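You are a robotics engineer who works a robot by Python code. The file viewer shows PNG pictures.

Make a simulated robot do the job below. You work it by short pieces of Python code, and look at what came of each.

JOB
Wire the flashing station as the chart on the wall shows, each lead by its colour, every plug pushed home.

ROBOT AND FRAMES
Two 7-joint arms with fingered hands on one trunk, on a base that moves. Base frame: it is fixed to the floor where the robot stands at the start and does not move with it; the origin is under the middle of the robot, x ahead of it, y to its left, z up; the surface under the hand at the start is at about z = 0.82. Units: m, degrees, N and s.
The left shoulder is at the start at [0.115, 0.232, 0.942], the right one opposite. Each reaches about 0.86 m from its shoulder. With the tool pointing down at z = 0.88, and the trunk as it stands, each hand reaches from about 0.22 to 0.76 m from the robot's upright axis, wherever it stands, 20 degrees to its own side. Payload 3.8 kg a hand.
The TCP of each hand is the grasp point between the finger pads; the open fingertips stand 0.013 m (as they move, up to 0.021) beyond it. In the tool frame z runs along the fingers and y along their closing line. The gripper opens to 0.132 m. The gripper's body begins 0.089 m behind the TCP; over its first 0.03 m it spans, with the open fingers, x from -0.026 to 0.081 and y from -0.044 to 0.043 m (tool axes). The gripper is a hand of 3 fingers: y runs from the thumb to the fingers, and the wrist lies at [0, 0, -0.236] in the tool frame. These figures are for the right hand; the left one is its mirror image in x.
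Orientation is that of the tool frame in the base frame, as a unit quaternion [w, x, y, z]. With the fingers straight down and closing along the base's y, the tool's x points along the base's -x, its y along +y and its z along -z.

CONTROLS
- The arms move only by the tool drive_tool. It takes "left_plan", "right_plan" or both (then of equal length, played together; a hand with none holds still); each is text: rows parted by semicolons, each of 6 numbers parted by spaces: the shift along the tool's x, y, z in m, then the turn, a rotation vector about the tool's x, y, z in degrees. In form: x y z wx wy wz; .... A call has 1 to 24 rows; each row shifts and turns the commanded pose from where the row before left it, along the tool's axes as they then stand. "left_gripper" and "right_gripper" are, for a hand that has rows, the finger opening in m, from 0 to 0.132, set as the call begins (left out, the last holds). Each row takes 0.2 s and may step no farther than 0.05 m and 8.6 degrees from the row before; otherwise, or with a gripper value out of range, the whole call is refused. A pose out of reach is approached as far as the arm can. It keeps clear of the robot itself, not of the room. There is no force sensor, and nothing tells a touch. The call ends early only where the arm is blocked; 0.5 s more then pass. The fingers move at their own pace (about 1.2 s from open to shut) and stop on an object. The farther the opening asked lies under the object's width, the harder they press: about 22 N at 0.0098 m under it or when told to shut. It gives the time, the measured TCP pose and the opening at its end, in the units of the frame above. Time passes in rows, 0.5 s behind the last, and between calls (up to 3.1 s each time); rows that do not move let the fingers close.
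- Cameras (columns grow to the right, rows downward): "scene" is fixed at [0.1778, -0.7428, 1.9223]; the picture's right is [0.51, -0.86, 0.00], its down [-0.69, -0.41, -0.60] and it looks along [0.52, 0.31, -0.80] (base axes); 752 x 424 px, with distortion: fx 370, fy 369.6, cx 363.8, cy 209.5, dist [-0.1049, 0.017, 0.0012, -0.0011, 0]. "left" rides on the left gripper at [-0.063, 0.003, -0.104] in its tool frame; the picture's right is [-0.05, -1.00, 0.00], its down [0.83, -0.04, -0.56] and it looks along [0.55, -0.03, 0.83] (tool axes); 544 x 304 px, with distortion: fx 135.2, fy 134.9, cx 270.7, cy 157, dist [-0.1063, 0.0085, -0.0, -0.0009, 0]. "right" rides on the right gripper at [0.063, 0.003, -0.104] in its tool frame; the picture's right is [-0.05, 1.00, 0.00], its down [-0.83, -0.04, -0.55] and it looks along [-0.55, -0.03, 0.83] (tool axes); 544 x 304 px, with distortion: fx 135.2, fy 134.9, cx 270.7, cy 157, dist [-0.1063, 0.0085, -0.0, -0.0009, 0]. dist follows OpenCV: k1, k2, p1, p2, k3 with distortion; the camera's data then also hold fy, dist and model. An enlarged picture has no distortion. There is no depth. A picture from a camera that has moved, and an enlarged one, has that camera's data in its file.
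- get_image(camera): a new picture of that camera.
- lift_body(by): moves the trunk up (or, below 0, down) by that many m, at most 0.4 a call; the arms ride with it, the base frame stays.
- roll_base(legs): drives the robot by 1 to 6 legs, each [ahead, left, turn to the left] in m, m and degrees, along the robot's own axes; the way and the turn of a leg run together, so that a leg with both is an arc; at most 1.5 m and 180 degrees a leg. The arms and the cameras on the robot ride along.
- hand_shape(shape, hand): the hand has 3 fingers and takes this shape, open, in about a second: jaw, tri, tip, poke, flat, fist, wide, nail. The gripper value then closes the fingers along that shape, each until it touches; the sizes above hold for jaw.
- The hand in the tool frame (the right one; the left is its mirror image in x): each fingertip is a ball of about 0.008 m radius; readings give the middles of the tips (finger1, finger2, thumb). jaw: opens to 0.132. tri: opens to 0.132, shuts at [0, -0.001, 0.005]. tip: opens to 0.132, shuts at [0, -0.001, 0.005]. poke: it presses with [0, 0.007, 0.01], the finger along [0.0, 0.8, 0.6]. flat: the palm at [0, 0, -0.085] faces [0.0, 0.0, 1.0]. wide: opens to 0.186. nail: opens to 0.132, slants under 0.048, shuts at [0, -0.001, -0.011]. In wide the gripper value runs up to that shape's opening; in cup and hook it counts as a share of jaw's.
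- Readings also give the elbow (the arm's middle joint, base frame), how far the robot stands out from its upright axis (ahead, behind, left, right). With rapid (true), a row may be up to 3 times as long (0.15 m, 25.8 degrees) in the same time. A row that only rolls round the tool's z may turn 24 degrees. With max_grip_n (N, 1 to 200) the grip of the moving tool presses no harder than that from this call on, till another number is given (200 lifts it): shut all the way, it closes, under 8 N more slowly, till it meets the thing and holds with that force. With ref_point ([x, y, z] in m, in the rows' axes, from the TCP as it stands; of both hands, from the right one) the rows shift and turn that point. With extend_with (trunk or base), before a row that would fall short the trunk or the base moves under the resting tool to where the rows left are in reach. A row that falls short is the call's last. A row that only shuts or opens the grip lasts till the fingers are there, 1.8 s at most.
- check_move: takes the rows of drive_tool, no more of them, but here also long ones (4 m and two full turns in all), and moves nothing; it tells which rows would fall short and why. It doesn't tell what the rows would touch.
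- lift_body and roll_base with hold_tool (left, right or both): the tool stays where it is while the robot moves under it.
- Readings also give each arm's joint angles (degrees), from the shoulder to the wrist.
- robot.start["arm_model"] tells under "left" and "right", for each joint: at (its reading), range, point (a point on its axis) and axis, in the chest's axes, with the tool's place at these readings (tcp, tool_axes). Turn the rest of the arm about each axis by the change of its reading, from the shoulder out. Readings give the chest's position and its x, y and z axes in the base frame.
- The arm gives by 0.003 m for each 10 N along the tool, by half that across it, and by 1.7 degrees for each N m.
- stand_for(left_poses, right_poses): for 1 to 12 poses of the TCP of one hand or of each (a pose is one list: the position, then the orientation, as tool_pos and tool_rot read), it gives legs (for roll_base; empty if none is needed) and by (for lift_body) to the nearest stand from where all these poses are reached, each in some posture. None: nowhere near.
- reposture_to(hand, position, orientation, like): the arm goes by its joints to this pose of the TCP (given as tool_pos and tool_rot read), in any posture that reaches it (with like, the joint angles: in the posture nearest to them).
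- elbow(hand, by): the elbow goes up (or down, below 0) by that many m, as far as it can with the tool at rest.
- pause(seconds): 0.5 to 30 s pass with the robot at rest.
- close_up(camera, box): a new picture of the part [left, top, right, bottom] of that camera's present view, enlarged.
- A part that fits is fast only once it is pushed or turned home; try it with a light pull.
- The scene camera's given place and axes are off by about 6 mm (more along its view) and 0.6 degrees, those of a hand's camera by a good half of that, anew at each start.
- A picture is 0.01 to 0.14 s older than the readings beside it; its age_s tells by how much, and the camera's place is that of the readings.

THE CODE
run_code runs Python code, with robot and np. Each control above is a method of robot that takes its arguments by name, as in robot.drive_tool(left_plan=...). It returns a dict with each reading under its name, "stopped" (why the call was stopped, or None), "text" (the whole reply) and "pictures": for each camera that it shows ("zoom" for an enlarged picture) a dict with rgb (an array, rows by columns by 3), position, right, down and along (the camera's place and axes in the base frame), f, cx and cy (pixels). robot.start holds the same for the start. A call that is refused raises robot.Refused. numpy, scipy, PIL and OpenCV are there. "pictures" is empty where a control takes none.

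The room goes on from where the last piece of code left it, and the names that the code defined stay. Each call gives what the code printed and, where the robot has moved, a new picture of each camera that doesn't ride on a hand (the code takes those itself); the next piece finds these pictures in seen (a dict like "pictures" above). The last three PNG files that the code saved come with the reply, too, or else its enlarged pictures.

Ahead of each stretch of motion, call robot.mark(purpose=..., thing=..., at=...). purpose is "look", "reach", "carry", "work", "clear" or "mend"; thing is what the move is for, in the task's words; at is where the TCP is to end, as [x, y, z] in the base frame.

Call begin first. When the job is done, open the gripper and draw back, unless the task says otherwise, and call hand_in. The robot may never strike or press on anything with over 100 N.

Request:
begin()

```text
The code runs in /workdir/runs/start0.
clock: 0.0
left_tool_pos: [0.5172, 0.175, 0.9778]
left_tool_rot: [0.001, 0.0, 1.0, -0.001]
left_gripper_width: 0.1318
left_shape: jaw
left_fingertips: [[-0.012, 0.0739, 0.0044], [0.0128, 0.0741, 0.0049], [0.0003, -0.0748, 0.0044]]
left_joint angles: [146.6, 66.9, -68.9, 87.6, -66.3, 115.2, -29.7]
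left_elbow: [0.3641, 0.3912, 1.0792]
right_tool_pos: [0.5296, -0.3022, 1.0119]
right_tool_rot: [0.001, 0.0, 1.0, 0.001]
right_gripper_width: 0.1321
right_shape: jaw
right_fingertips: [[0.011, 0.0738, 0.0046], [-0.0123, 0.0744, 0.0046], [-0.0002, -0.0748, 0.0044]]
right_joint angles: [162.9, 78.4, -92.9, 77.9, -64.2, 115.2, 126.5]
right_elbow: [0.3014, -0.4336, 1.1113]
trunk travel left (down, up): [-0.225, 0.257]
robot x, y, heading: [-0.0014, -0.0022, 0.1]
stands out: [0.604, 0.301, 0.463, 0.507]
chest position: [0.0687, 0.0001, 0.9308]
chest axes: [[0.8015, 0.0, -0.598], [0.0, 1.0, 0.0], [0.598, 0.0, 0.8015]]
at 0 s; pictures: scene
```

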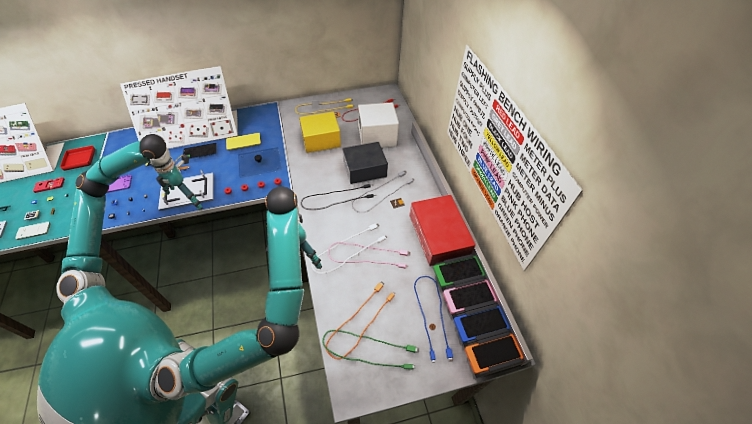

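```python
from PIL import Image
print(robot.start.keys())
def save(p,name):
    Image.fromarray(np.asarray(p['rgb']).astype('uint8')).save(name)
def zoom(cam,box,name):
    r=robot.close_up(camera=cam,box=box)
    p=r['pictures']['zoom']; save(p,name); return p
p=zoom('scene',[430,35,600,275],'chart.png')
print({k:v for k,v in p.items() if k!='rgb'}, p['rgb'].shape)
p=zoom('scene',[280,80,450,230],'a.png')
p=zoom('scene',[290,190,550,400],'b.png')
print(robot.start['arm_model'])
```

```text
dict_keys(['stopped', 'text', 'clock', 'left_tool_pos', 'left_tool_rot', 'left_gripper_width', 'left_shape', 'left_fingertips', 'left_joint angles', 'left_elbow', 'right_tool_pos', 'right_tool_rot', 'right_gripper_width', 'right_shape', 'right_fingertips', 'right_joint angles', 'right_elbow', 'trunk travel left (down, up)', 'robot x, y, heading', 'stands out', 'chest position', 'chest axes', 'pictures', 'arm_model'])
{'position': array([ 0.1778, -0.7428,  1.9223]), 'right': array([ 0.5103, -0.86  ,  0.    ]), 'down': array([-0.6863, -0.4072, -0.6026]), 'along': array([ 0.5182,  0.3075, -0.798 ]), 'f': 605.7, 'cx': 113.1, 'cy': 308.1, 'age_s': 0.105} (421, 752, 3)
{'left': {'at': [146.6, 66.88, -68.86, 87.59, -66.3, 115.16, -29.7], 'range': [[-66.0, 170.0], [-23.0, 147.0], [-147.0, 147.0], [2.0, 144.0], [-164.0, 164.0], [-115.0, 115.0], [-172.0, 172.0]], 'point': [[0.02, 0.1739, 0.0], [0.0312, 0.2318, 0.0358], [0.0657, 0.2869, 0.1075], [0.1487, 0.3913, 0.2919], [0.1691, 0.3343, 0.3711], [0.1905, 0.1752, 0.4944], [0.2234, 0.1752, 0.4503]], 'axis': [[0.0, -0.9553, -0.2955], [-0.8349, -0.1627, 0.5258], [-0.3561, -0.5689, -0.7413], [0.9301, -0.139, -0.3401], [-0.1053, 0.786, -0.6092], [0.6961, 0.4958, 0.5193], [-0.598, 0.0001, 0.8015]], 'slides': [False, False, False, False, False, False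, False], 'tcp': [0.3318, 0.1752, 0.3049], 'tool_axes': [[-0.8015, -0.0005, -0.598], [-0.0003, 1.0, -0.0004], [0.598, -0.0001, -0.8015]]}, 'right': {'at': [162.93, 78.41, -92.89, 77.85, -64.2, 115.16, 126.52], 'range': [[-66.0, 170.0], [-23.0, 147.0], [-147.0, 147.0], [2.0, 144.0], [-164.0, 164.0], [-115.0, 115.0], [-172.0, 172.0]], 'point': [[0.02, -0.1739, 0.0], [0.026, -0.2311, 0.0381], [0.0397, -0.299, 0.1057], [0.0806, -0.4365, 0.2824], [0.114, -0.4098, 0.3725], [0.1804, -0.3008, 0.5295], [0.2133, -0.3008, 0.4854]], 'axis': [[0.0, -0.9553, 0.2955], [0.9559, -0.0867, -0.2805], [0.1413, -0.7014, 0.6986], [-0.9418, 0.1223, 0.3133], [0.3281, 0.5389, 0.7759], [-0.4765, 0.8036, -0.3567], [0.5988, -0.0005, -0.8009]], 'slides': [False, False, False, False, False, False, False], 'tcp': [0.3219, -0.3009, 0.3402], 'tool_axes': [[-0.8009, -0.0001, -0.5988], [0.0002, 1.0, -0.0005], [0.5988, -0.0005, -0.8009]]}}
at 0 s; pictures: chart.png, a.png, b.png
```

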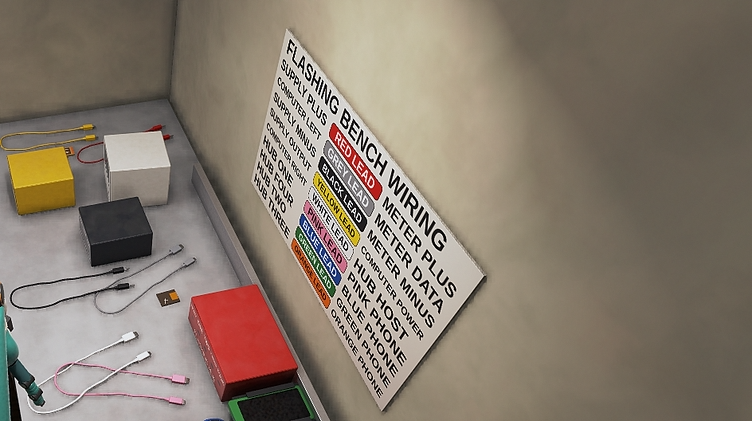

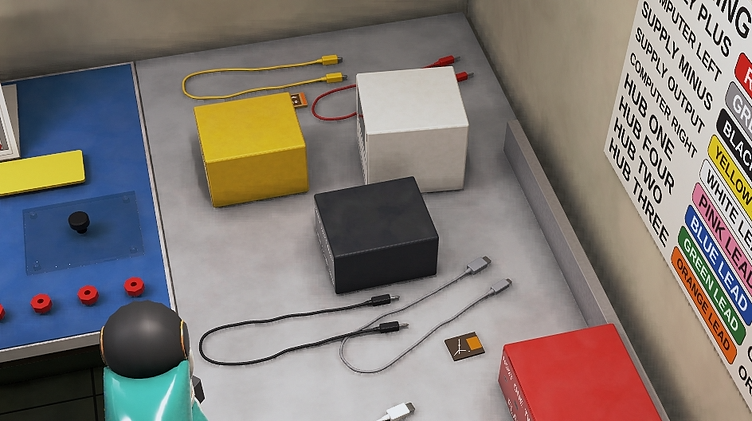

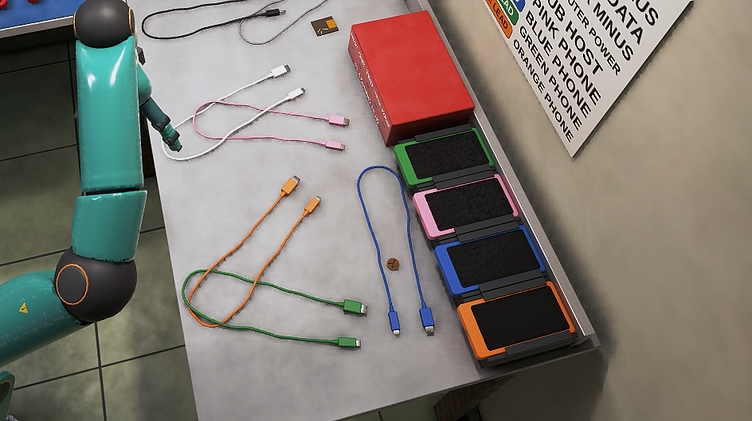

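```python
import cv2
from scipy.spatial.transform import Rotation as Rot
S=robot.start['pictures']['scene']
print({k:v for k,v in S.items() if k!='rgb'})
def ray(p,uv):
    u,v=uv
    if 'dist' in p and p['dist'] is not None:
        K=np.array([[p['f'],0,p['cx']],[0,p.get('fy',p['f']),p['cy']],[0,0,1.]])
        xy=cv2.undistortPointsIter(np.array([[[u,v]]],float),K,np.array(p['dist'],float),None,None,(3,100,1e-9))[0,0]
    else:
        xy=[(u-p['cx'])/p['f'],(v-p['cy'])/p.get('fy',p['f'])]
    d=np.array(p['right'])*xy[0]+np.array(p['down'])*xy[1]+np.array(p['along'])
    return np.array(p['position'],float),d/np.linalg.norm(d)
def bp(p,uv,z=0.82,axis=2):
    o,d=ray(p,uv); return o+d*(z-o[axis])/d[axis]
def proj(p,X):
    X=np.asarray(X,float); D=X-np.array(p['position'])
    x=D@np.array(p['right']);y=D@np.array(p['down']);z=D@np.array(p['along'])
    x=x/z;y=y/z
    if 'dist' in p and p['dist'] is not None:
        k1,k2,p1,p2,k3=p['dist']; r2=x*x+y*y; s=1+k1*r2+k2*r2*r2+k3*r2**3
        x,y=x*s+2*p1*x*y+p2*(r2+2*x*x), y*s+p1*(r2+2*y*y)+2*p2*x*y
    return np.stack([p['f']*x+p['cx'],p.get('fy',p['f'])*y+p['cy']],-1)
p=zoom('scene',[440,40,590,275],'chart.png')
for n,uv in dict(c1=(279,99),c2=(398,82),c3=(534,362),c4=(333,421)).items(): print(n,bp(S,uv))
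z1=zoom('scene',[440,40,590,160],'c1.png');z2=zoom('scene',[440,150,590,275],'c2.png')
pts=np.float32([[467,45],[582,191],[525,270],[448,134]])
# rectify through rays
def warp_quad(pics,quad,W,H):
    xy=[]
    for q in quad:
        o,d=ray(S,q); xy.append([d@S['right']/(d@S['along']),d@S['down']/(d@S['along'])])
    Hm=cv2.getPerspectiveTransform(np.float32([[0,0],[W,0],[W,H],[0,H]]),np.float32(xy))
    g=np.stack(np.meshgrid(np.arange(W),np.arange(H)),-1).astype(np.float32)
    m=cv2.perspectiveTransform(g,Hm)
    out=np.zeros((H,W,3),np.uint8)
    for p in pics:
        mx=(m[...,0]*p['f']+p['cx']).astype(np.float32);my=(m[...,1]*p['f']+p['cy']).astype(np.float32)
        im=cv2.remap(np.asarray(p['rgb']).astype(np.uint8),mx,my,cv2.INTER_CUBIC)
        ok=(mx>1)&(my>1)&(mx<p['rgb'].shape[1]-2)&(my<p['rgb'].shape[0]-2)
        out[ok]=im[ok]
    return out
Image.fromarray(warp_quad([p,z1,z2],pts,900,600)).save('chartrect.png')
```

```text
{'position': array([ 0.1778, -0.7428,  1.9223]), 'right': array([ 0.5103, -0.86  ,  0.    ]), 'down': array([-0.6863, -0.4072, -0.6026]), 'along': array([ 0.5182,  0.3075, -0.798 ]), 'f': 370.0, 'cx': 363.8, 'cy': 209.5, 'fy': 369.6, 'dist': array([-0.1049,  0.017 ,  0.0012, -0.0011,  0.    ]), 'model': 'radial', 'age_s': 0.105}
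c1 [1.26763701 0.38862682 0.82      ]
c2 [ 1.69238831 -0.04922516  0.82      ]
c3 [ 0.66625209 -1.03502308  0.82      ]
c4 [ 0.24302129 -0.60888397  0.82      ]
at 0 s; pictures: c1.png, c2.png, chartrect.png
```

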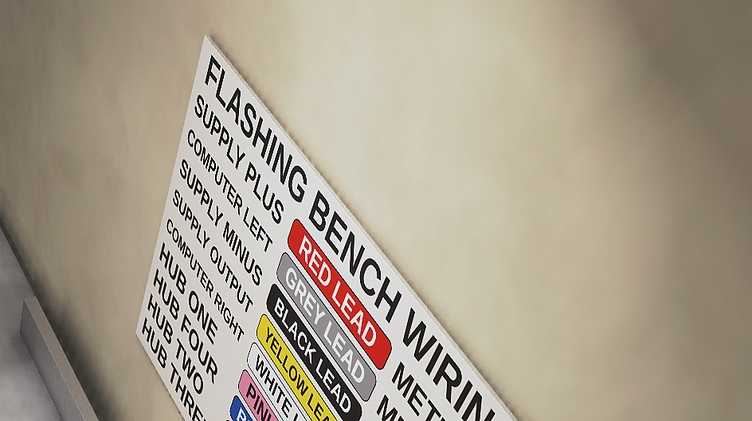

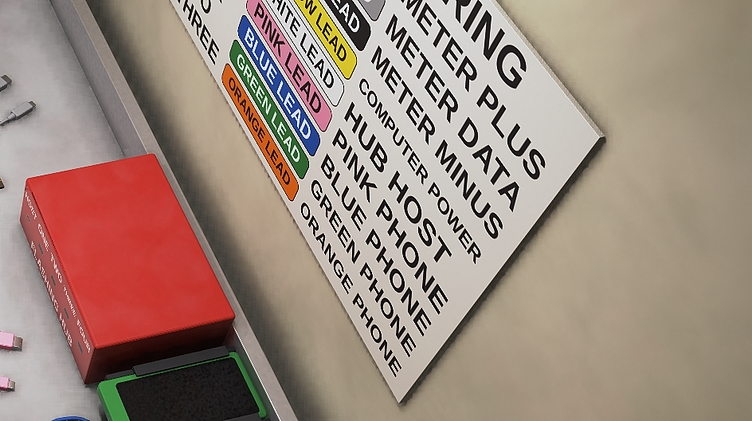

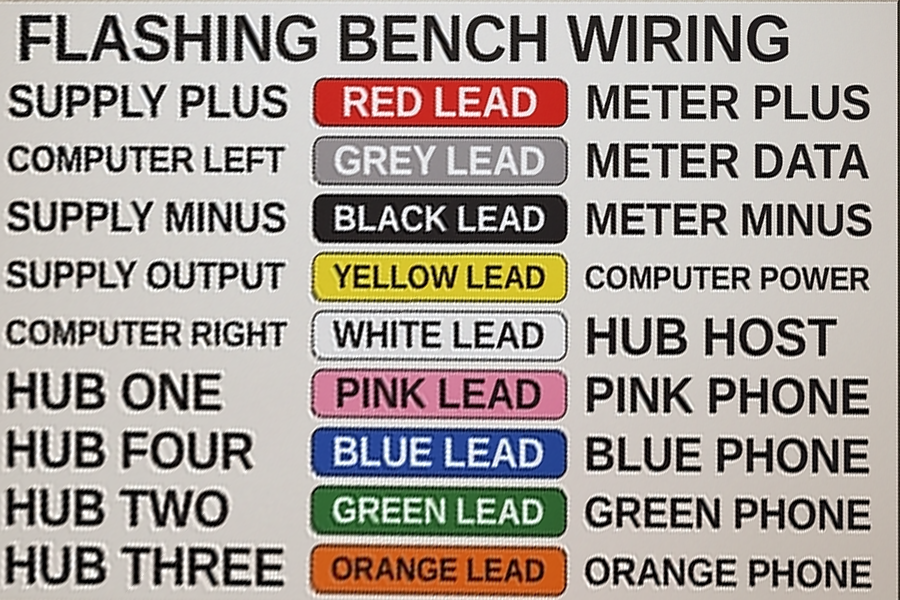

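```python
def grab_tiles(cam,boxes):
    return [robot.close_up(camera=cam,box=b)['pictures']['zoom'] for b in boxes]
boxes=[[x,y,x+125,y+70] for y in range(70,420,58) for x in (270,375,440)]
boxes=[[b[0],min(b[1],354),b[2],min(b[3],424)] for b in boxes]
tiles0=grab_tiles('scene',boxes)
def ortho(pics,O,ex,ey,W,H,res):
    g=np.stack(np.meshgrid(np.arange(W),np.arange(H)),-1).astype(float)
    X=np.array(O)+g[...,:1]*res*np.array(ex)+g[...,1:]*res*np.array(ey)
    out=np.zeros((H,W,3),np.uint8)
    for p in pics:
        m=proj(p,X).astype(np.float32)
        D=X-p['position']; z=D@p['along']
        rr=np.hypot(D@p['right'],D@p['down'])/np.maximum(z,1e-6)
        im=cv2.remap(np.asarray(p['rgb']).astype(np.uint8),m[...,0],m[...,1],cv2.INTER_CUBIC)
        ok=(m[...,0]>1)&(m[...,1]>1)&(m[...,0]<p['rgb'].shape[1]-2)&(m[...,1]<p['rgb'].shape[0]-2)&(z>0)&(rr<3.0)
        out[ok]=im[ok]
    return out
def grid(im,x0,y0,dx,dy,step,col=(255,255,0),alpha=0.35):
    im2=im.copy();H,W=im.shape[:2]
    xs=sorted([x0,x0+dx*W]);ys=sorted([y0,y0+dy*H])
    lab=[]
    for x in np.arange(np.ceil(xs[0]/step)*step,xs[1],step):
        c=int(round((x-x0)/dx));cv2.line(im2,(c,0),(c,H),col,1);lab.append(('%.3g'%round(x,4),(c+2,12)))
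    for y in np.arange(np.ceil(ys[0]/step)*step,ys[1],step):
        r=int(round((y-y0)/dy));cv2.line(im2,(0,r),(W,r),col,1);lab.append(('%.3g'%round(y,4),(2,r-2)))
    im2=cv2.addWeighted(im2,alpha,im,1-alpha,0)
    for t,q in lab: cv2.putText(im2,t,q,cv2.FONT_HERSHEY_SIMPLEX,0.4,col,1,cv2.LINE_AA)
    return im2
TH=np.radians(-45.5)
U=np.array([np.cos(TH),np.sin(TH),0]);V=np.array([-np.sin(TH),np.cos(TH),0]);Z=np.array([0,0,1.])
def B(u,v,z): return u*U+v*V+z*Z
def toB(X): return np.array([X@U,X@V,X@Z])
def top(pics,u0,u1,v0,v1,res,z=0.82,step=0.1,alpha=0.35):
    im=ortho(pics,B(u1,v1,z),-V,-U,int((v1-v0)/res),int((u1-u0)/res),res)
    return grid(im,v1,u1,-res,-res,step,alpha=alpha) if step else im
Image.fromarray(top([S]+tiles0,-0.6,1.4,-0.6,2.0,0.002)).save('top.png')
Image.fromarray(top([S]+tiles0,0.55,1.25,-0.3,0.5,0.0007)).save('top1.png')
Image.fromarray(top([S]+tiles0,0.55,1.25,0.4,1.2,0.0007)).save('top2.png')
```

```text
at 0 s; pictures: top.png, top1.png, top2.png
```

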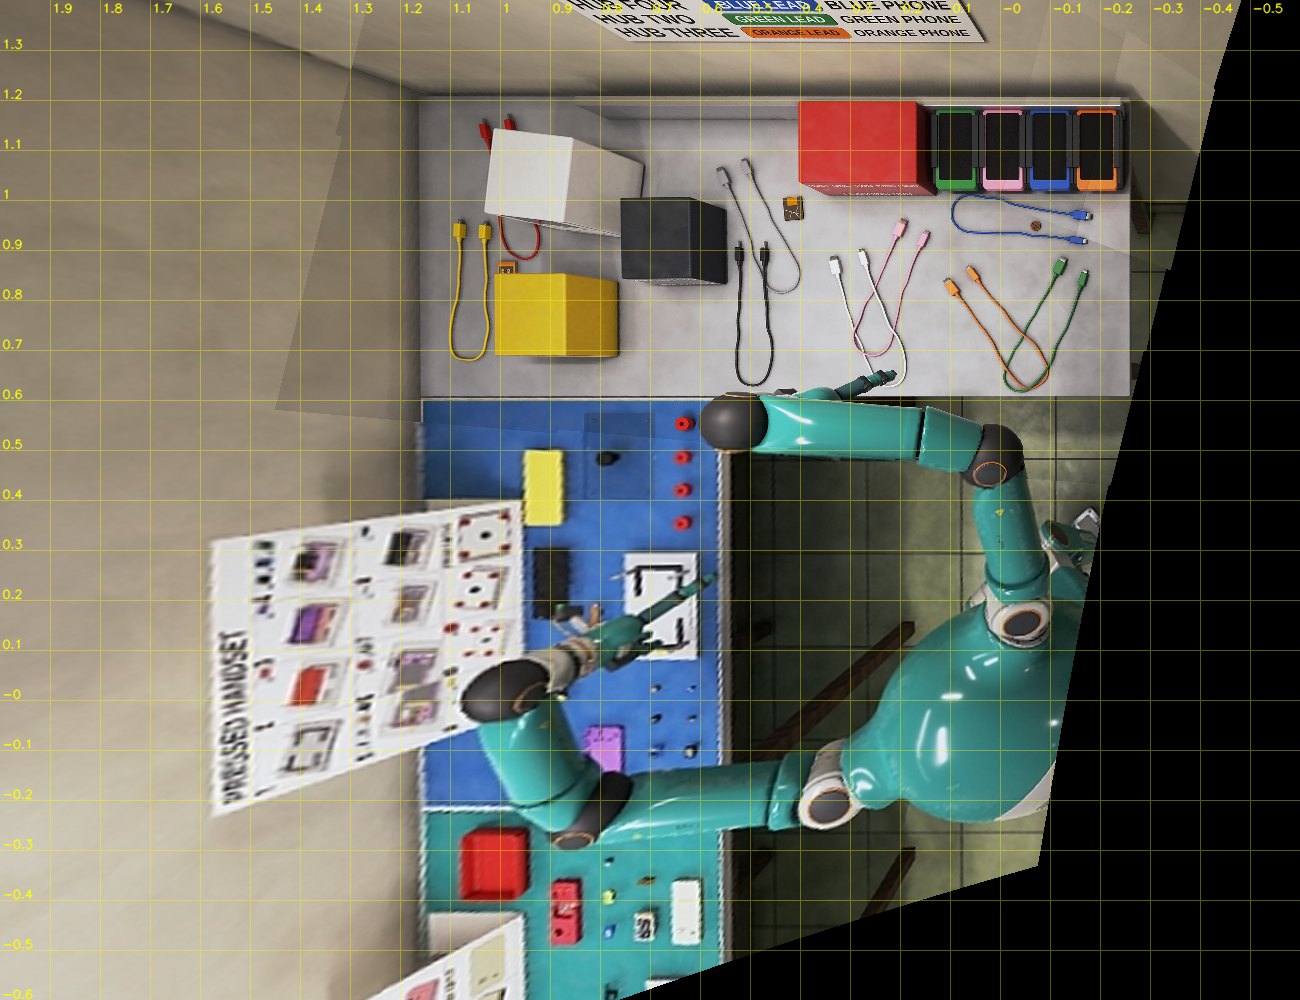

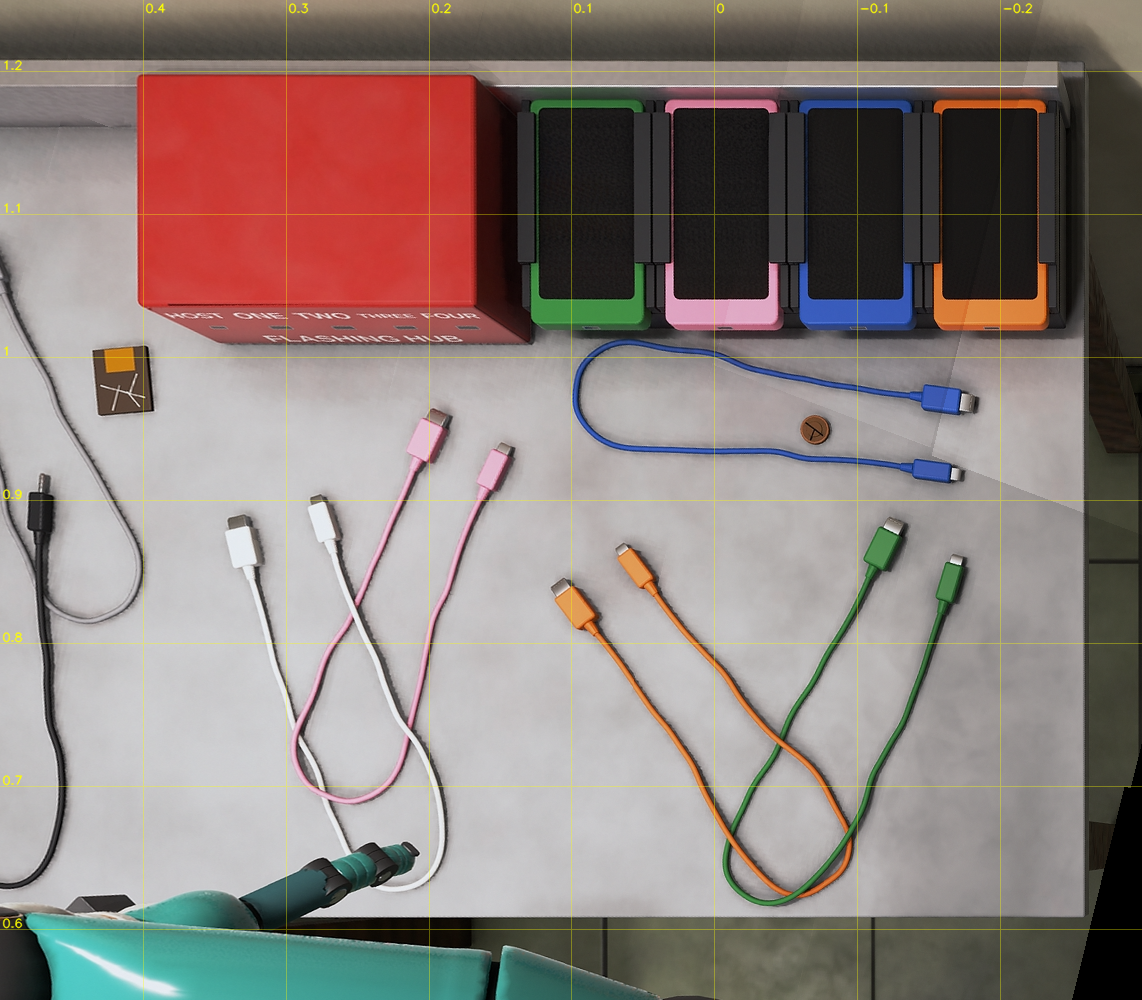

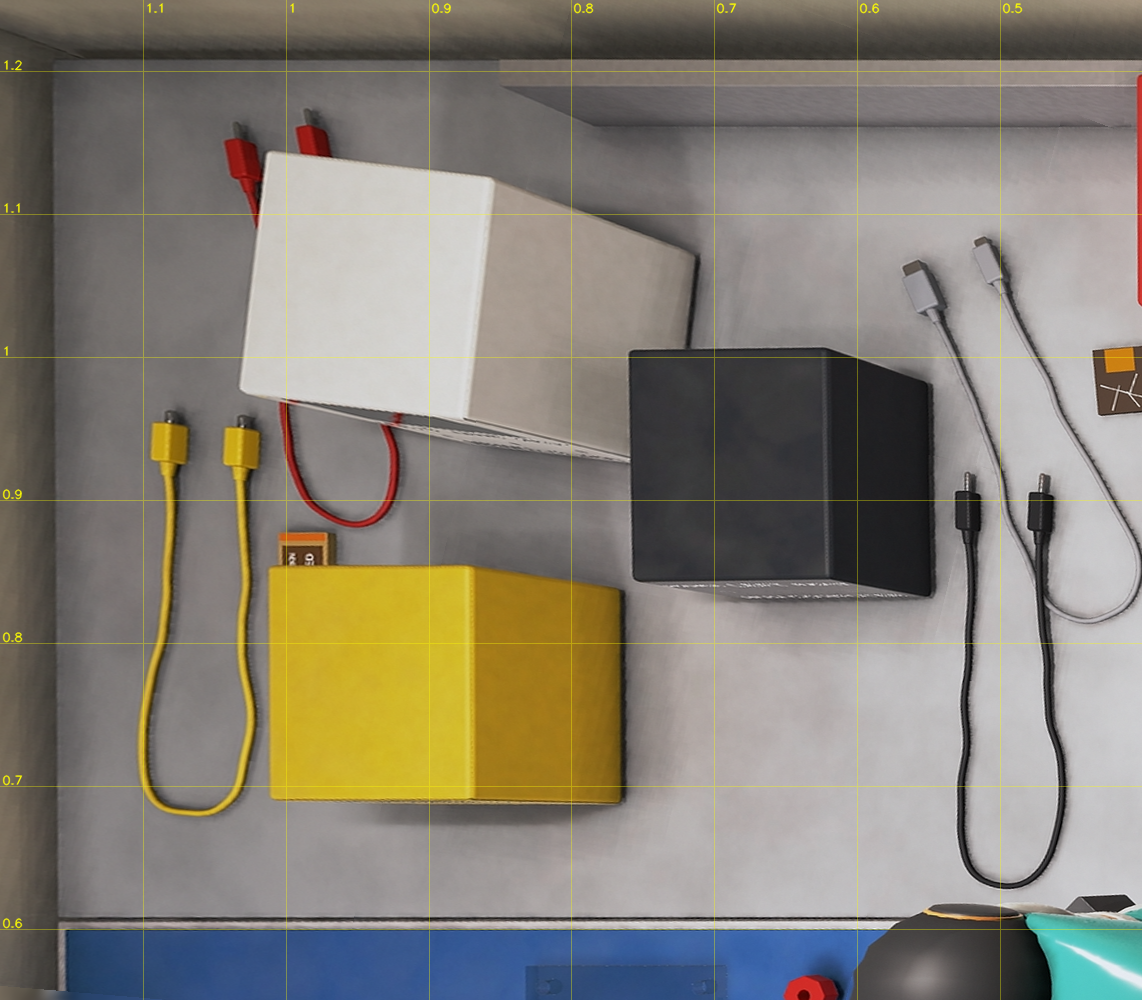

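```python
def img(cam):
    r=robot.get_image(camera=cam); return r['pictures'][cam]
L0=img('left');R0=img('right')
print({k:v for k,v in R0.items() if k!='rgb'})
save(L0,'L.png');save(R0,'R.png')
p=zoom('scene',[290,95,410,185],'a.png')
```

```text
{'position': array([ 0.4671, -0.2979,  1.1141]), 'right': array([ 0.0515,  0.9987, -0.0011]), 'down': array([ 0.8311, -0.0422,  0.5544]), 'along': array([ 0.5537, -0.0295, -0.8323]), 'f': 135.2, 'cx': 270.7, 'cy': 157.0, 'fy': 134.9, 'dist': array([-0.1063,  0.0085, -0.    , -0.0009,  0.    ]), 'model': 'radial', 'age_s': 0.091}
at 0 s; pictures: L.png, R.png, a.png
```

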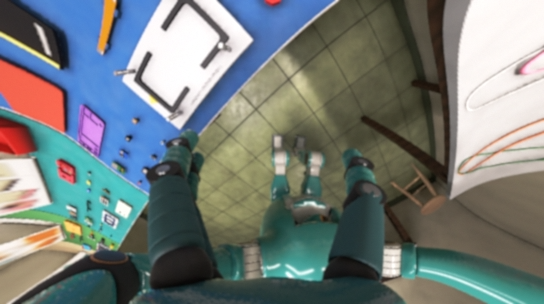

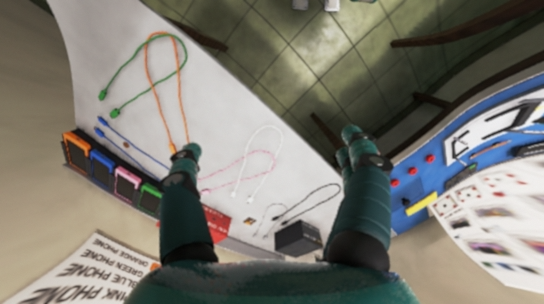

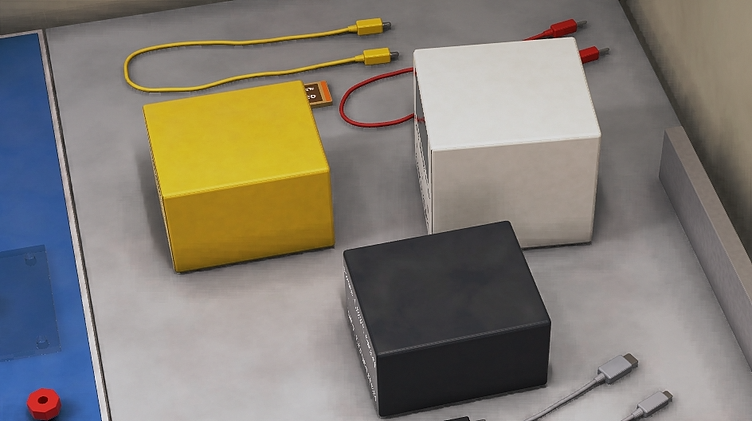

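```python
zl=zoom('left',[170,60,470,260],'a.png')
zr=zoom('right',[240,130,400,260],'b.png')
def Rtool(yaw,tilt,hand='right'):
    # plug direction = bench yaw (deg from U, + to the left); tilt = wrist leaning back
    a=np.radians(yaw); f=np.cos(a)*U+np.sin(a)*V; l=np.cross(Z,f); t=np.radians(tilt)
    z=np.sin(t)*f-np.cos(t)*Z
    y=l if hand=='right' else -l
    return np.stack([np.cross(y,z),y,z],1)
def quat(R):
    q=Rot.from_matrix(R).as_quat(); return [float(q[3]),float(q[0]),float(q[1]),float(q[2])]
def Rq(q): return Rot.from_quat([q[1],q[2],q[3],q[0]]).as_matrix()
def pose(p,R): return [float(x) for x in p]+quat(R)
for name,P,yaw in [('red',(1.135,1.03,0.83),15),('yel',(0.94,1.08,0.83),0),('white',(0.90,0.8,0.88),-7),('yelbox',(0.66,0.83,0.86),0),('hub',(0.99,0.25,0.86),0)]:
    for tilt in (0,30,45):
        for h in ('left','right'):
            r=robot.stand_for(**{h+'_poses':[pose(B(*P),Rtool(yaw,tilt,h))]})
            print(name,tilt,h,r['text'].replace('\n',' | ')[:250])
```

```text
red 0 left legs: None | by: None
red 0 right legs: None | by: None
red 30 left legs: None | by: None
red 30 right legs: None | by: None
red 45 left legs: None | by: None
red 45 right legs: None | by: None
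yel 0 left legs: None | by: None
yel 0 right legs: None | by: None
yel 30 left legs: None | by: None
yel 30 right legs: None | by: None
yel 45 left legs: None | by: None
yel 45 right legs: None | by: None
white 0 left legs: [[0.525, -0.225, 0.0], [0.0, 0.0, -30.0]] | by: 0.2
white 0 right legs: [[0.45, -0.075, 0.0], [0.0, 0.0, 60.0]] | by: 0.1
white 30 left legs: [[0.45, -0.075, 0.0], [0.0, 0.0, -30.0]] | by: 0.0
white 30 right legs: [[0.45, 0.075, 0.0], [0.0, 0.0, 30.0]] | by: 0.1
white 45 left legs: [[0.45, -0.075, 0.0], [0.0, 0.0, -15.0]] | by: 0.0
white 45 right legs: [[0.45, 0.0, 0.0], [0.0, 0.0, 30.0]] | by: 0.0
yelbox 0 left legs: [[0.45, 0.0, 0.0], [0.0, 0.0, -15.0]] | by: 0.0
yelbox 0 right legs: [[0.45, 0.0, 0.0], [0.0, 0.0, 30.0]] | by: 0.0
yelbox 30 left legs: [[0.375, 0.0, 0.0]] | by: 0.0
yelbox 30 right legs: [[0.375, 0.075, 0.0], [0.0, 0.0, 30.0]] | by: 0.0
yelbox 45 left legs: [[0.375, 0.0, 0.0]] | by: 0.0
yelbox 45 right legs: [[0.3, 0.15, 0.0], [0.0, 0.0, 30.0]] | by: 0.0
hub 0 left legs: [[0.3, -0.225, 0.0], [0.0, 0.0, -60.0]] | by: 0.0
hub 0 right legs: [[0.3, -0.225, 0.0]] | by: 0.0
hub 30 left legs: [[0.3, -0.225, 0.0], [0.0, 0.0, -30.0]] | by: 0.0
hub 30 right legs: [[0.225, -0.075, 0.0]] | by: 0.0
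hub 45 left legs: [[0.3, -0.225, 0.0], [0.0, 0.0, -15.0]] | by: 0.0
hub 45 right legs: [[0.225, 0.0, 0.0]] | by: 0.0
at 0 s; pictures: scene, a.png, b.png
```

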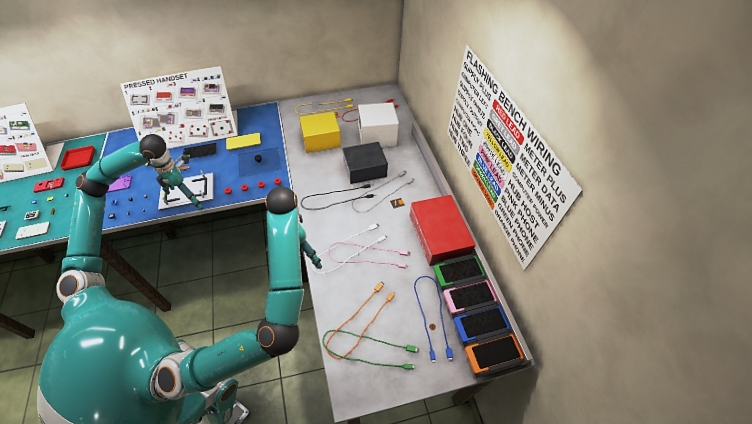

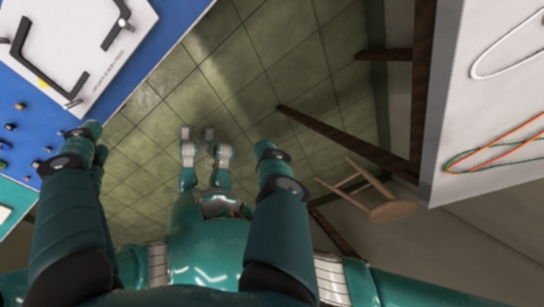

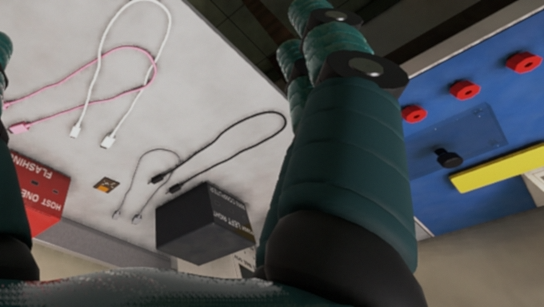

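```python
def zat(cam,P,X,w,name=None):
    c=proj(P,X); H,W=P['rgb'].shape[:2]; h=w*H/W
    x0=float(np.clip(c[0]-w/2,0,W-w));y0=float(np.clip(c[1]-h/2,0,H-h))
    p=robot.close_up(camera=cam,box=[x0,y0,x0+w,y0+h])['pictures']['zoom']
    if name: save(p,name)
    return p
p1=zat('scene',S,B(0.92,-0.14,0.82),70,'a.png')
p2=zat('scene',S,B(0.95,0.25,0.84),110,'b.png')
p3=zat('scene',S,B(0.95,1.03,0.82),70,'c.png')
print(p1['f'],p2['f'],p3['f'])
```

```text
3649.7 2486.1 3815.3
at 0 s; pictures: a.png, b.png, c.png
```

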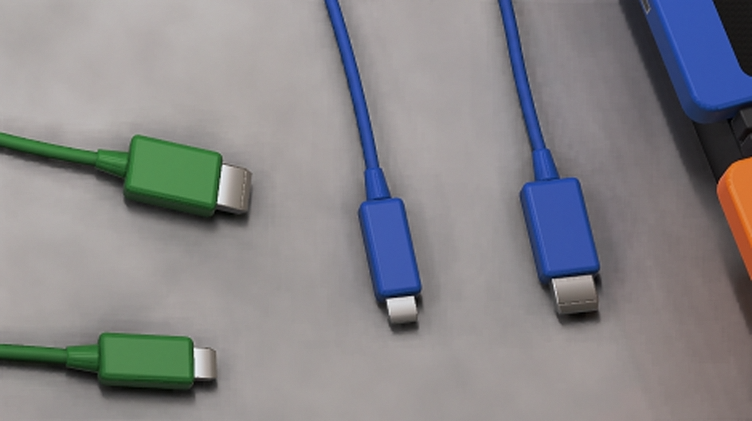

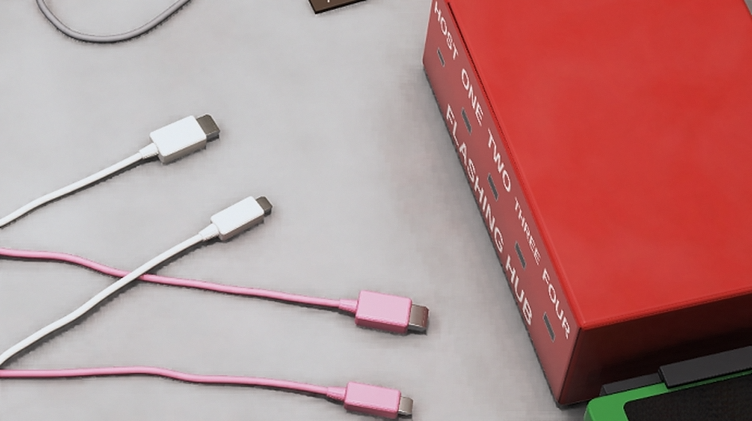

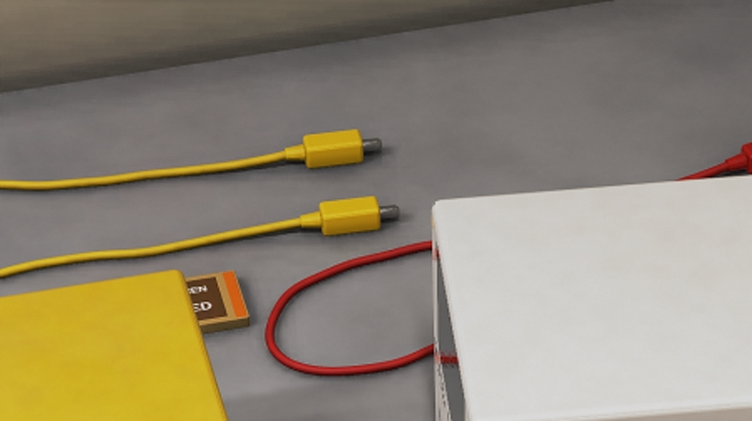

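```python
zl=zoom('left',[240,120,380,260],'a.png')
zs=zoom('scene',[20,250,340,424],'b.png')
Image.fromarray(top([S,L0,R0],-0.8,1.3,-0.9,1.2,0.002,z=0.0)).save('c.png')
print({k:v for k,v in zl.items() if k!='rgb'})
```

```text
{'position': array([0.5805, 0.1784, 1.0813]), 'right': array([ 5.220e-02, -9.986e-01,  2.000e-04]), 'down': array([-0.8302, -0.0432,  0.5558]), 'along': array([-0.5551, -0.0292, -0.8313]), 'f': 253.2, 'cx': 180.4, 'cy': 76.1, 'age_s': 0.088}
at 0 s; pictures: a.png, b.png, c.png
```

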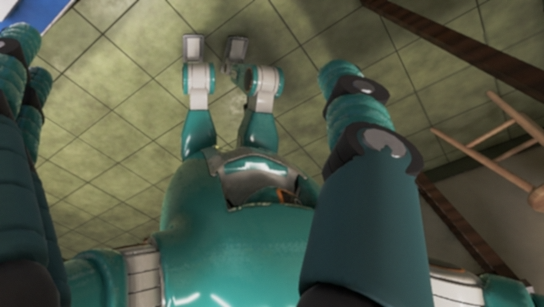

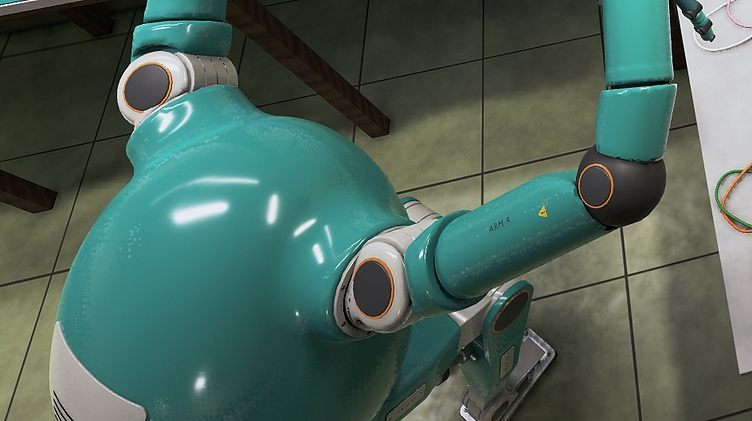

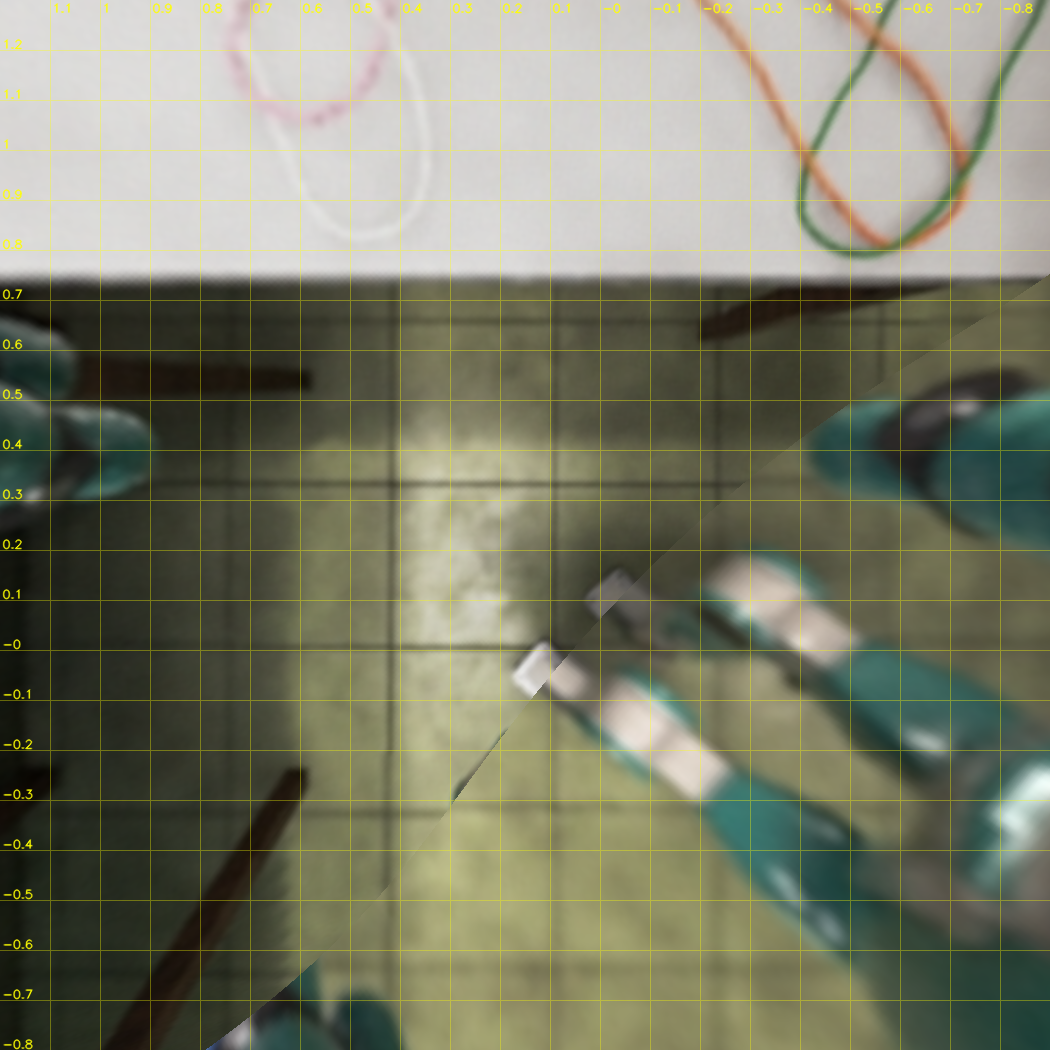

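```python
ST=dict(robot.start)
LOG=[]
def upd(r,show=False):
    for k,v in r.items():
        if k not in('pictures',): ST[k]=v
    LOG.append({k:v for k,v in r.items() if k!='pictures'})
    if r.get('stopped'): print('STOPPED',r['stopped'])
    if show: print(r['text'])
    return r
robot.mark(purpose='reach',thing='blue lead',at=[float(x) for x in B(0.92,-0.15,0.95)])
r=upd(robot.lift_body(by=0.15),True)
L1=img('left');R1=img('right')
zl=zoom('left',[220,110,380,250],'a.png')
```

```text
clock: 2.4
left_tool_pos: [0.5171, 0.1756, 1.1261]
left_tool_rot: [0.0, 0.0, 1.0, -0.001]
left_gripper_width: 0.1318
left_shape: jaw
left_fingertips: [[-0.012, 0.0739, 0.0044], [0.0128, 0.0741, 0.0049], [0.0003, -0.0748, 0.0044]]
left_joint angles: [135.9, 62.0, -68.5, 79.8, -68.7, 114.9, -35.3]
left_elbow: [0.3438, 0.3767, 1.2277]
right_tool_pos: [0.5314, -0.3015, 1.1605]
right_tool_rot: [-0.001, 0.0, 1.0, 0.001]
right_gripper_width: 0.1321
right_shape: jaw
right_fingertips: [[0.011, 0.0738, 0.0046], [-0.0123, 0.0744, 0.0046], [-0.0002, -0.0748, 0.0044]]
right_joint angles: [148.3, 72.5, -89.3, 69.1, -65.9, 115.0, 121.5]
right_elbow: [0.2924, -0.4156, 1.2598]
trunk travel left (down, up): [-0.375, 0.107]
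robot x, y, heading: [-0.0014, -0.0022, 0.1]
stands out: [0.605, 0.28, 0.447, 0.487]
chest position: [0.042, -0.0004, 1.0736]
chest axes: [[0.8927, 0.0, -0.4507], [0.0, 1.0, 0.0], [0.4507, 0.0, 0.8927]]
at 2 s; pictures: scene, a.png
```

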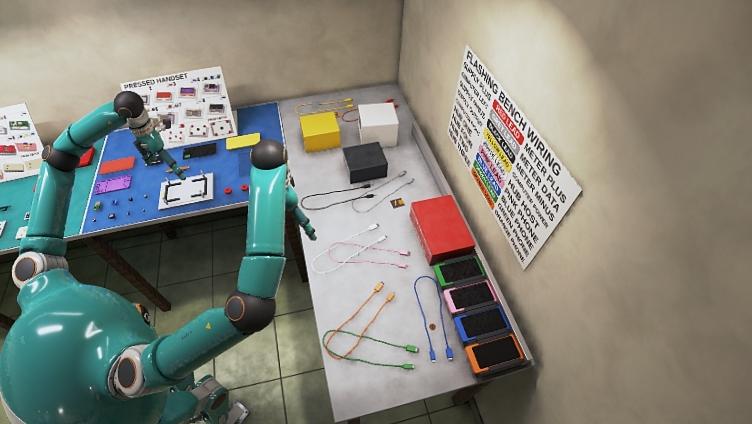

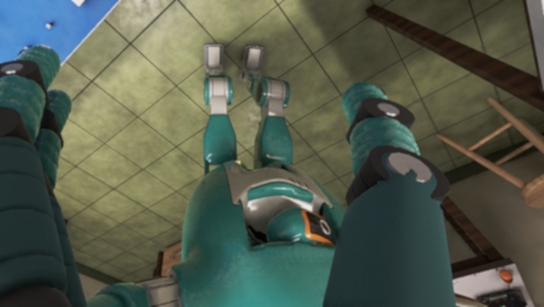

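```python
for uv in [(235,163),(280,167),(200,180),(320,190),(187,230)]:
    print(uv,bp(zl,uv,0.83).round(3),bp(zl,uv,0.9).round(3))
S1=seen['scene']
for uv in [(155,320),(140,300),(100,280),(160,400)]:
    print(uv,bp(S1,uv,1.0).round(3))
# triangulate table height with scene + right camera
def tri(obs):
    A=np.zeros((3,3));b=np.zeros(3);rs=[]
    for p,uv in obs:
        o,d=ray(p,uv);M=np.eye(3)-np.outer(d,d);A+=M;b+=M@o;rs.append((o,M))
    X=np.linalg.solve(A,b); return X,[float(np.linalg.norm(M@(X-o))) for o,M in rs]
AM=robot.start['arm_model']
def fk(h,q,full=False):
    m=AM[h];R=np.eye(3);t=np.zeros(3);pts=[];axs=[]
    for i in range(7):
        a=np.array(m['axis'][i]);a=a/np.linalg.norm(a);p=np.array(m['point'][i])
        pts.append(R@p+t);axs.append(R@a)
        Ri=Rot.from_rotvec(a*np.radians(q[i]-m['at'][i])).as_matrix()
        t=R@(p-Ri@p)+t;R=R@Ri
    P=R@np.array(m['tcp'])+t;T=R@np.array(m['tool_axes']).T
    return (P,T,np.array(pts),np.array(axs)) if full else (P,T)
def chest(): return np.array(ST['chest position']),np.array(ST['chest axes']).T
for h in('left','right'):
    c,C=chest();P,T=fk(h,ST[h+'_joint angles']);print(h,(c+C@P).round(4),ST[h+'_tool_pos'],(C@T).round(3).tolist())
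from scipy.optimize import least_squares
def ik(h,p,R,c,C,q0,w=2e-5):
    pl=C.T@(p-c);Rl=C.T@R;rg=np.array(AM[h]['range'],float);q0=np.clip(q0,rg[:,0]+.1,rg[:,1]-.1)
    def f(q):
        P,T=fk(h,q);return np.r_[P-pl,0.2*Rot.from_matrix(T@Rl.T).as_rotvec(),w*(q-q0)]
    s=least_squares(f,q0,bounds=(rg[:,0],rg[:,1]));return s.x,np.linalg.norm(s.fun[:6])
def chest_at(u,v,hd,cx=0.042,cz=1.0736,pitch=26.8):
    Rz=Rot.from_euler('z',np.degrees(TH)+hd,degrees=True).as_matrix()
    return B(u,v,0)+Rz@np.array([cx,0,cz]),Rz@Rot.from_euler('y',pitch,degrees=True).as_matrix()
for stand in [(0.38,0.2,0),(0.42,0.25,0),(0.42,0.1,0)]:
  c,C=chest_at(*stand);print(stand)
  for name,P,yaw in [('blueC',(0.92,-0.15,0.83),-95),('blueA',(0.97,-0.16,0.83),-98),('orA',(0.83,0.1,0.83),38),('grC',(0.84,-0.165,0.83),-15),('orph',(0.99,-0.195,0.84),0),('host',(0.99,0.32,0.86),0)]:
    for tilt in (0,25):
        q,e=ik('right',B(*P),Rtool(yaw,tilt),c,C,np.array(ST['right_joint angles']))
        print('  ',name,tilt,q.round(0),round(e,4))
```

```text
(235, 163) [0.148 0.082 0.83 ] [0.224 0.099 0.9  ]
(280, 167) [ 0.141 -0.021  0.83 ] [0.218 0.014 0.9  ]
(200, 180) [0.087 0.157 0.83 ] [0.173 0.161 0.9  ]
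(320, 190) [ 0.065 -0.136  0.83 ] [ 0.156 -0.081  0.9  ]
(187, 230) [-0.129  0.183  0.83 ] [-0.004  0.183  0.9  ]
(155, 320) [ 0.182 -0.1    1.   ]
(140, 300) [ 0.198 -0.019  1.   ]
(100, 280) [0.173 0.134 1.   ]
(160, 400) [ 0.051 -0.262  1.   ]
left [0.5184 0.1749 1.1261] [0.5171, 0.1756, 1.1261] [[-1.0, -0.0, 0.0], [-0.0, 1.0, -0.002], [-0.0, -0.002, -1.0]]
right [ 0.5316 -0.3017  1.1593] [0.5314, -0.3015, 1.1605] [[-1.0, -0.0, -0.002], [-0.0, 1.0, 0.0], [0.002, 0.0, -1.0]]
(0.38, 0.2, 0)
   blueC 0 [ 139.   69. -147.   75.  -30.   61.  172.] 0.0661
   blueC 25 [ 133.   52. -147.   56.  -37.   77.  172.] 0.1197
   blueA 0 [ 133.   61. -147.   60.  -24.   65.  172.] 0.055
   blueA 25 [ 112.   30. -147.    2.  -38.  102.  172.] 0.0821
   orA 0 [120.  59. -91. 115. -84.  75. 132.] 0.0
   orA 25 [ 110.   72.  -86.  135. -114.   61.  148.] 0.0
   grC 0 [ 121.   96. -106.  113.  -81.   70.  144.] 0.0
   grC 25 [ 120.  105. -108.  134. -117.   60.  169.] 0.0
   orph 0 [114.  74. -97.  69. -73.  77. 107.] 0.0
   orph 25 [ 115.   90. -101.   98.  -94.   49.  127.] 0.0
   host 0 [127.  -2. -93.  11. -70.  88. 130.] 0.0046
   host 25 [128.  18. -94.  67. -98.  71. 170.] 0.0
(0.42, 0.25, 0)
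   blueC 0 [ 141.   80. -147.   80.  -38.   61.  172.] 0.0643
   blueC 25 [ 137.   66. -147.   69.  -45.   72.  172.] 0.1209
   blueA 0 [ 136.   71. -147.   68.  -31.   64.  172.] 0.0525
   blueA 25 [ 109.   35. -147.    2.  -38.  104.  172.] 0.0945
   orA 0 [120.  69. -93. 127. -86.  73. 134.] 0.0
   orA 25 [ 136.   80. -122.  144. -121.   45.  155.] 0.0003
   grC 0 [ 124.  106. -111.  116.  -82.   70.  137.] 0.0
   grC 25 [ 128.  119. -119.  137. -117.   58.  157.] 0.0
   orph 0 [ 115.   83. -100.   76.  -72.   75.  104.] 0.0
   orph 25 [ 118.   99. -107.  102.  -92.   46.  120.] 0.0
   host 0 [127.  22. -92.  59. -73.  81. 151.] 0.0
   host 25 [ 159.   13. -139.   87.  -58.   34.  172.] 0.0001
(0.42, 0.1, 0)
   blueC 0 [ 142.   66. -147.   88.  -23.   53.  172.] 0.0989
   blueC 25 [ 139.   50. -147.   71.  -31.   71.  172.] 0.1562
   blueA 0 [ 139.   61. -147.   76.  -19.   57.  172.] 0.0895
   blueA 25 [ 113.   21. -147.    2.  -37.  109.  172.] 0.1224
   orA 0 [122.  42. -89. 112. -84.  76. 146.] 0.0
   orA 25 [ 110.   51.  -82.  133. -119.   74.  164.] 0.0
   grC 0 [ 121.   88. -101.  126.  -85.   70.  166.] 0.0
   grC 25 [  48.   59.  -14.  144. -130.  115.  166.] 0.0006
   orph 0 [118.  74. -97.  89. -76.  75. 127.] 0.0
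   orph 25 [ 115.   86.  -97.  114. -107.   57.  151.] 0.0
   host 0 [130. -11. -92.  11. -69.  83. 139.] 0.0249
   host 25 [133.  -1. -97.  47. -90.  71. 169.] 0.0
at 2 s; pictures: none, as the robot has not moved
```

```python
pr=np.array(ST['right_tool_pos']);Rr=Rq(ST['right_tool_rot'])
a=zat('scene',S1,pr+Rr@np.array([0,0,-0.04]),130,'a.png')
b=zat('right',R1,pr+Rr@np.array([0,0.074,0.0]),100,'b.png')
pl=np.array(ST['left_tool_pos']);Rl=Rq(ST['left_tool_rot'])
c_=zat('scene',S1,pl+Rl@np.array([0,0,-0.04]),130,'c.png')
```

```text
at 2 s; pictures: a.png, b.png, c.png
```

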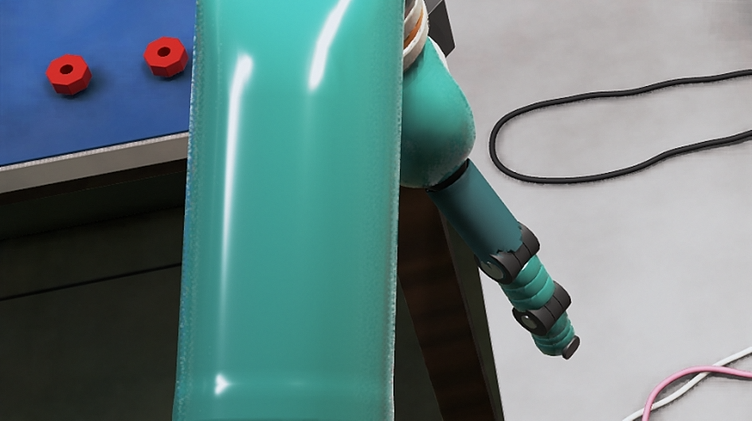

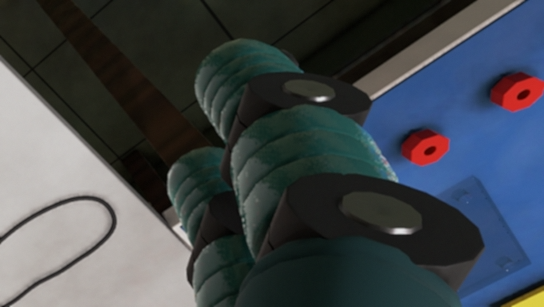

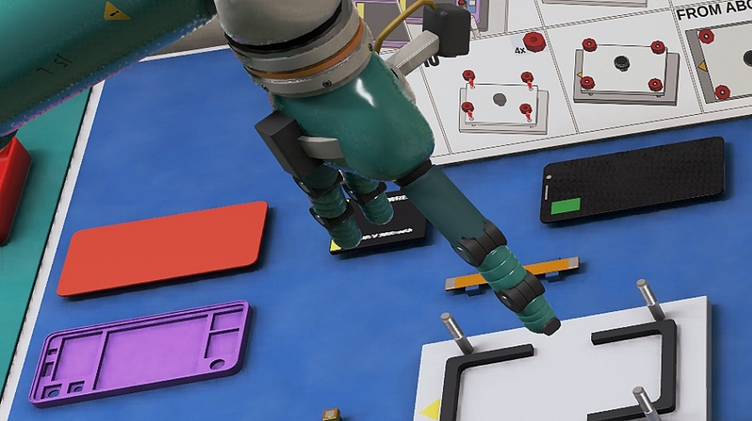

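```python
def up(p,cx,cy,w,h,k):
    im=np.asarray(p['rgb']).astype(np.uint8)
    x0=int(cx-w/2);y0=int(cy-h/2)
    M=np.float32([[k,0,-x0*k+(k-1)/2],[0,k,-y0*k+(k-1)/2]])
    q=dict(p);q['rgb']=cv2.warpAffine(im,M,(int(w*k),int(h*k)),flags=cv2.INTER_CUBIC)
    q['f']=p['f']*k;q['cx']=(p['cx']-x0)*k+(k-1)/2;q['cy']=(p['cy']-y0)*k+(k-1)/2
    if 'fy' in p:q['fy']=p['fy']*k
    return q
a=zat('scene',S1,B(0.875,0.30,0.825),40,'a.png')
b=zat('scene',S1,B(1.055,0.53,0.825),40,'b.png')
c_=zat('scene',S1,B(0.895,0.5,0.825),40,'c.png')
print(a['f'],b['f'],c_['f'])
```

```text
4844.3 4844.3 4844.3
at 2 s; pictures: a.png, b.png, c.png
```

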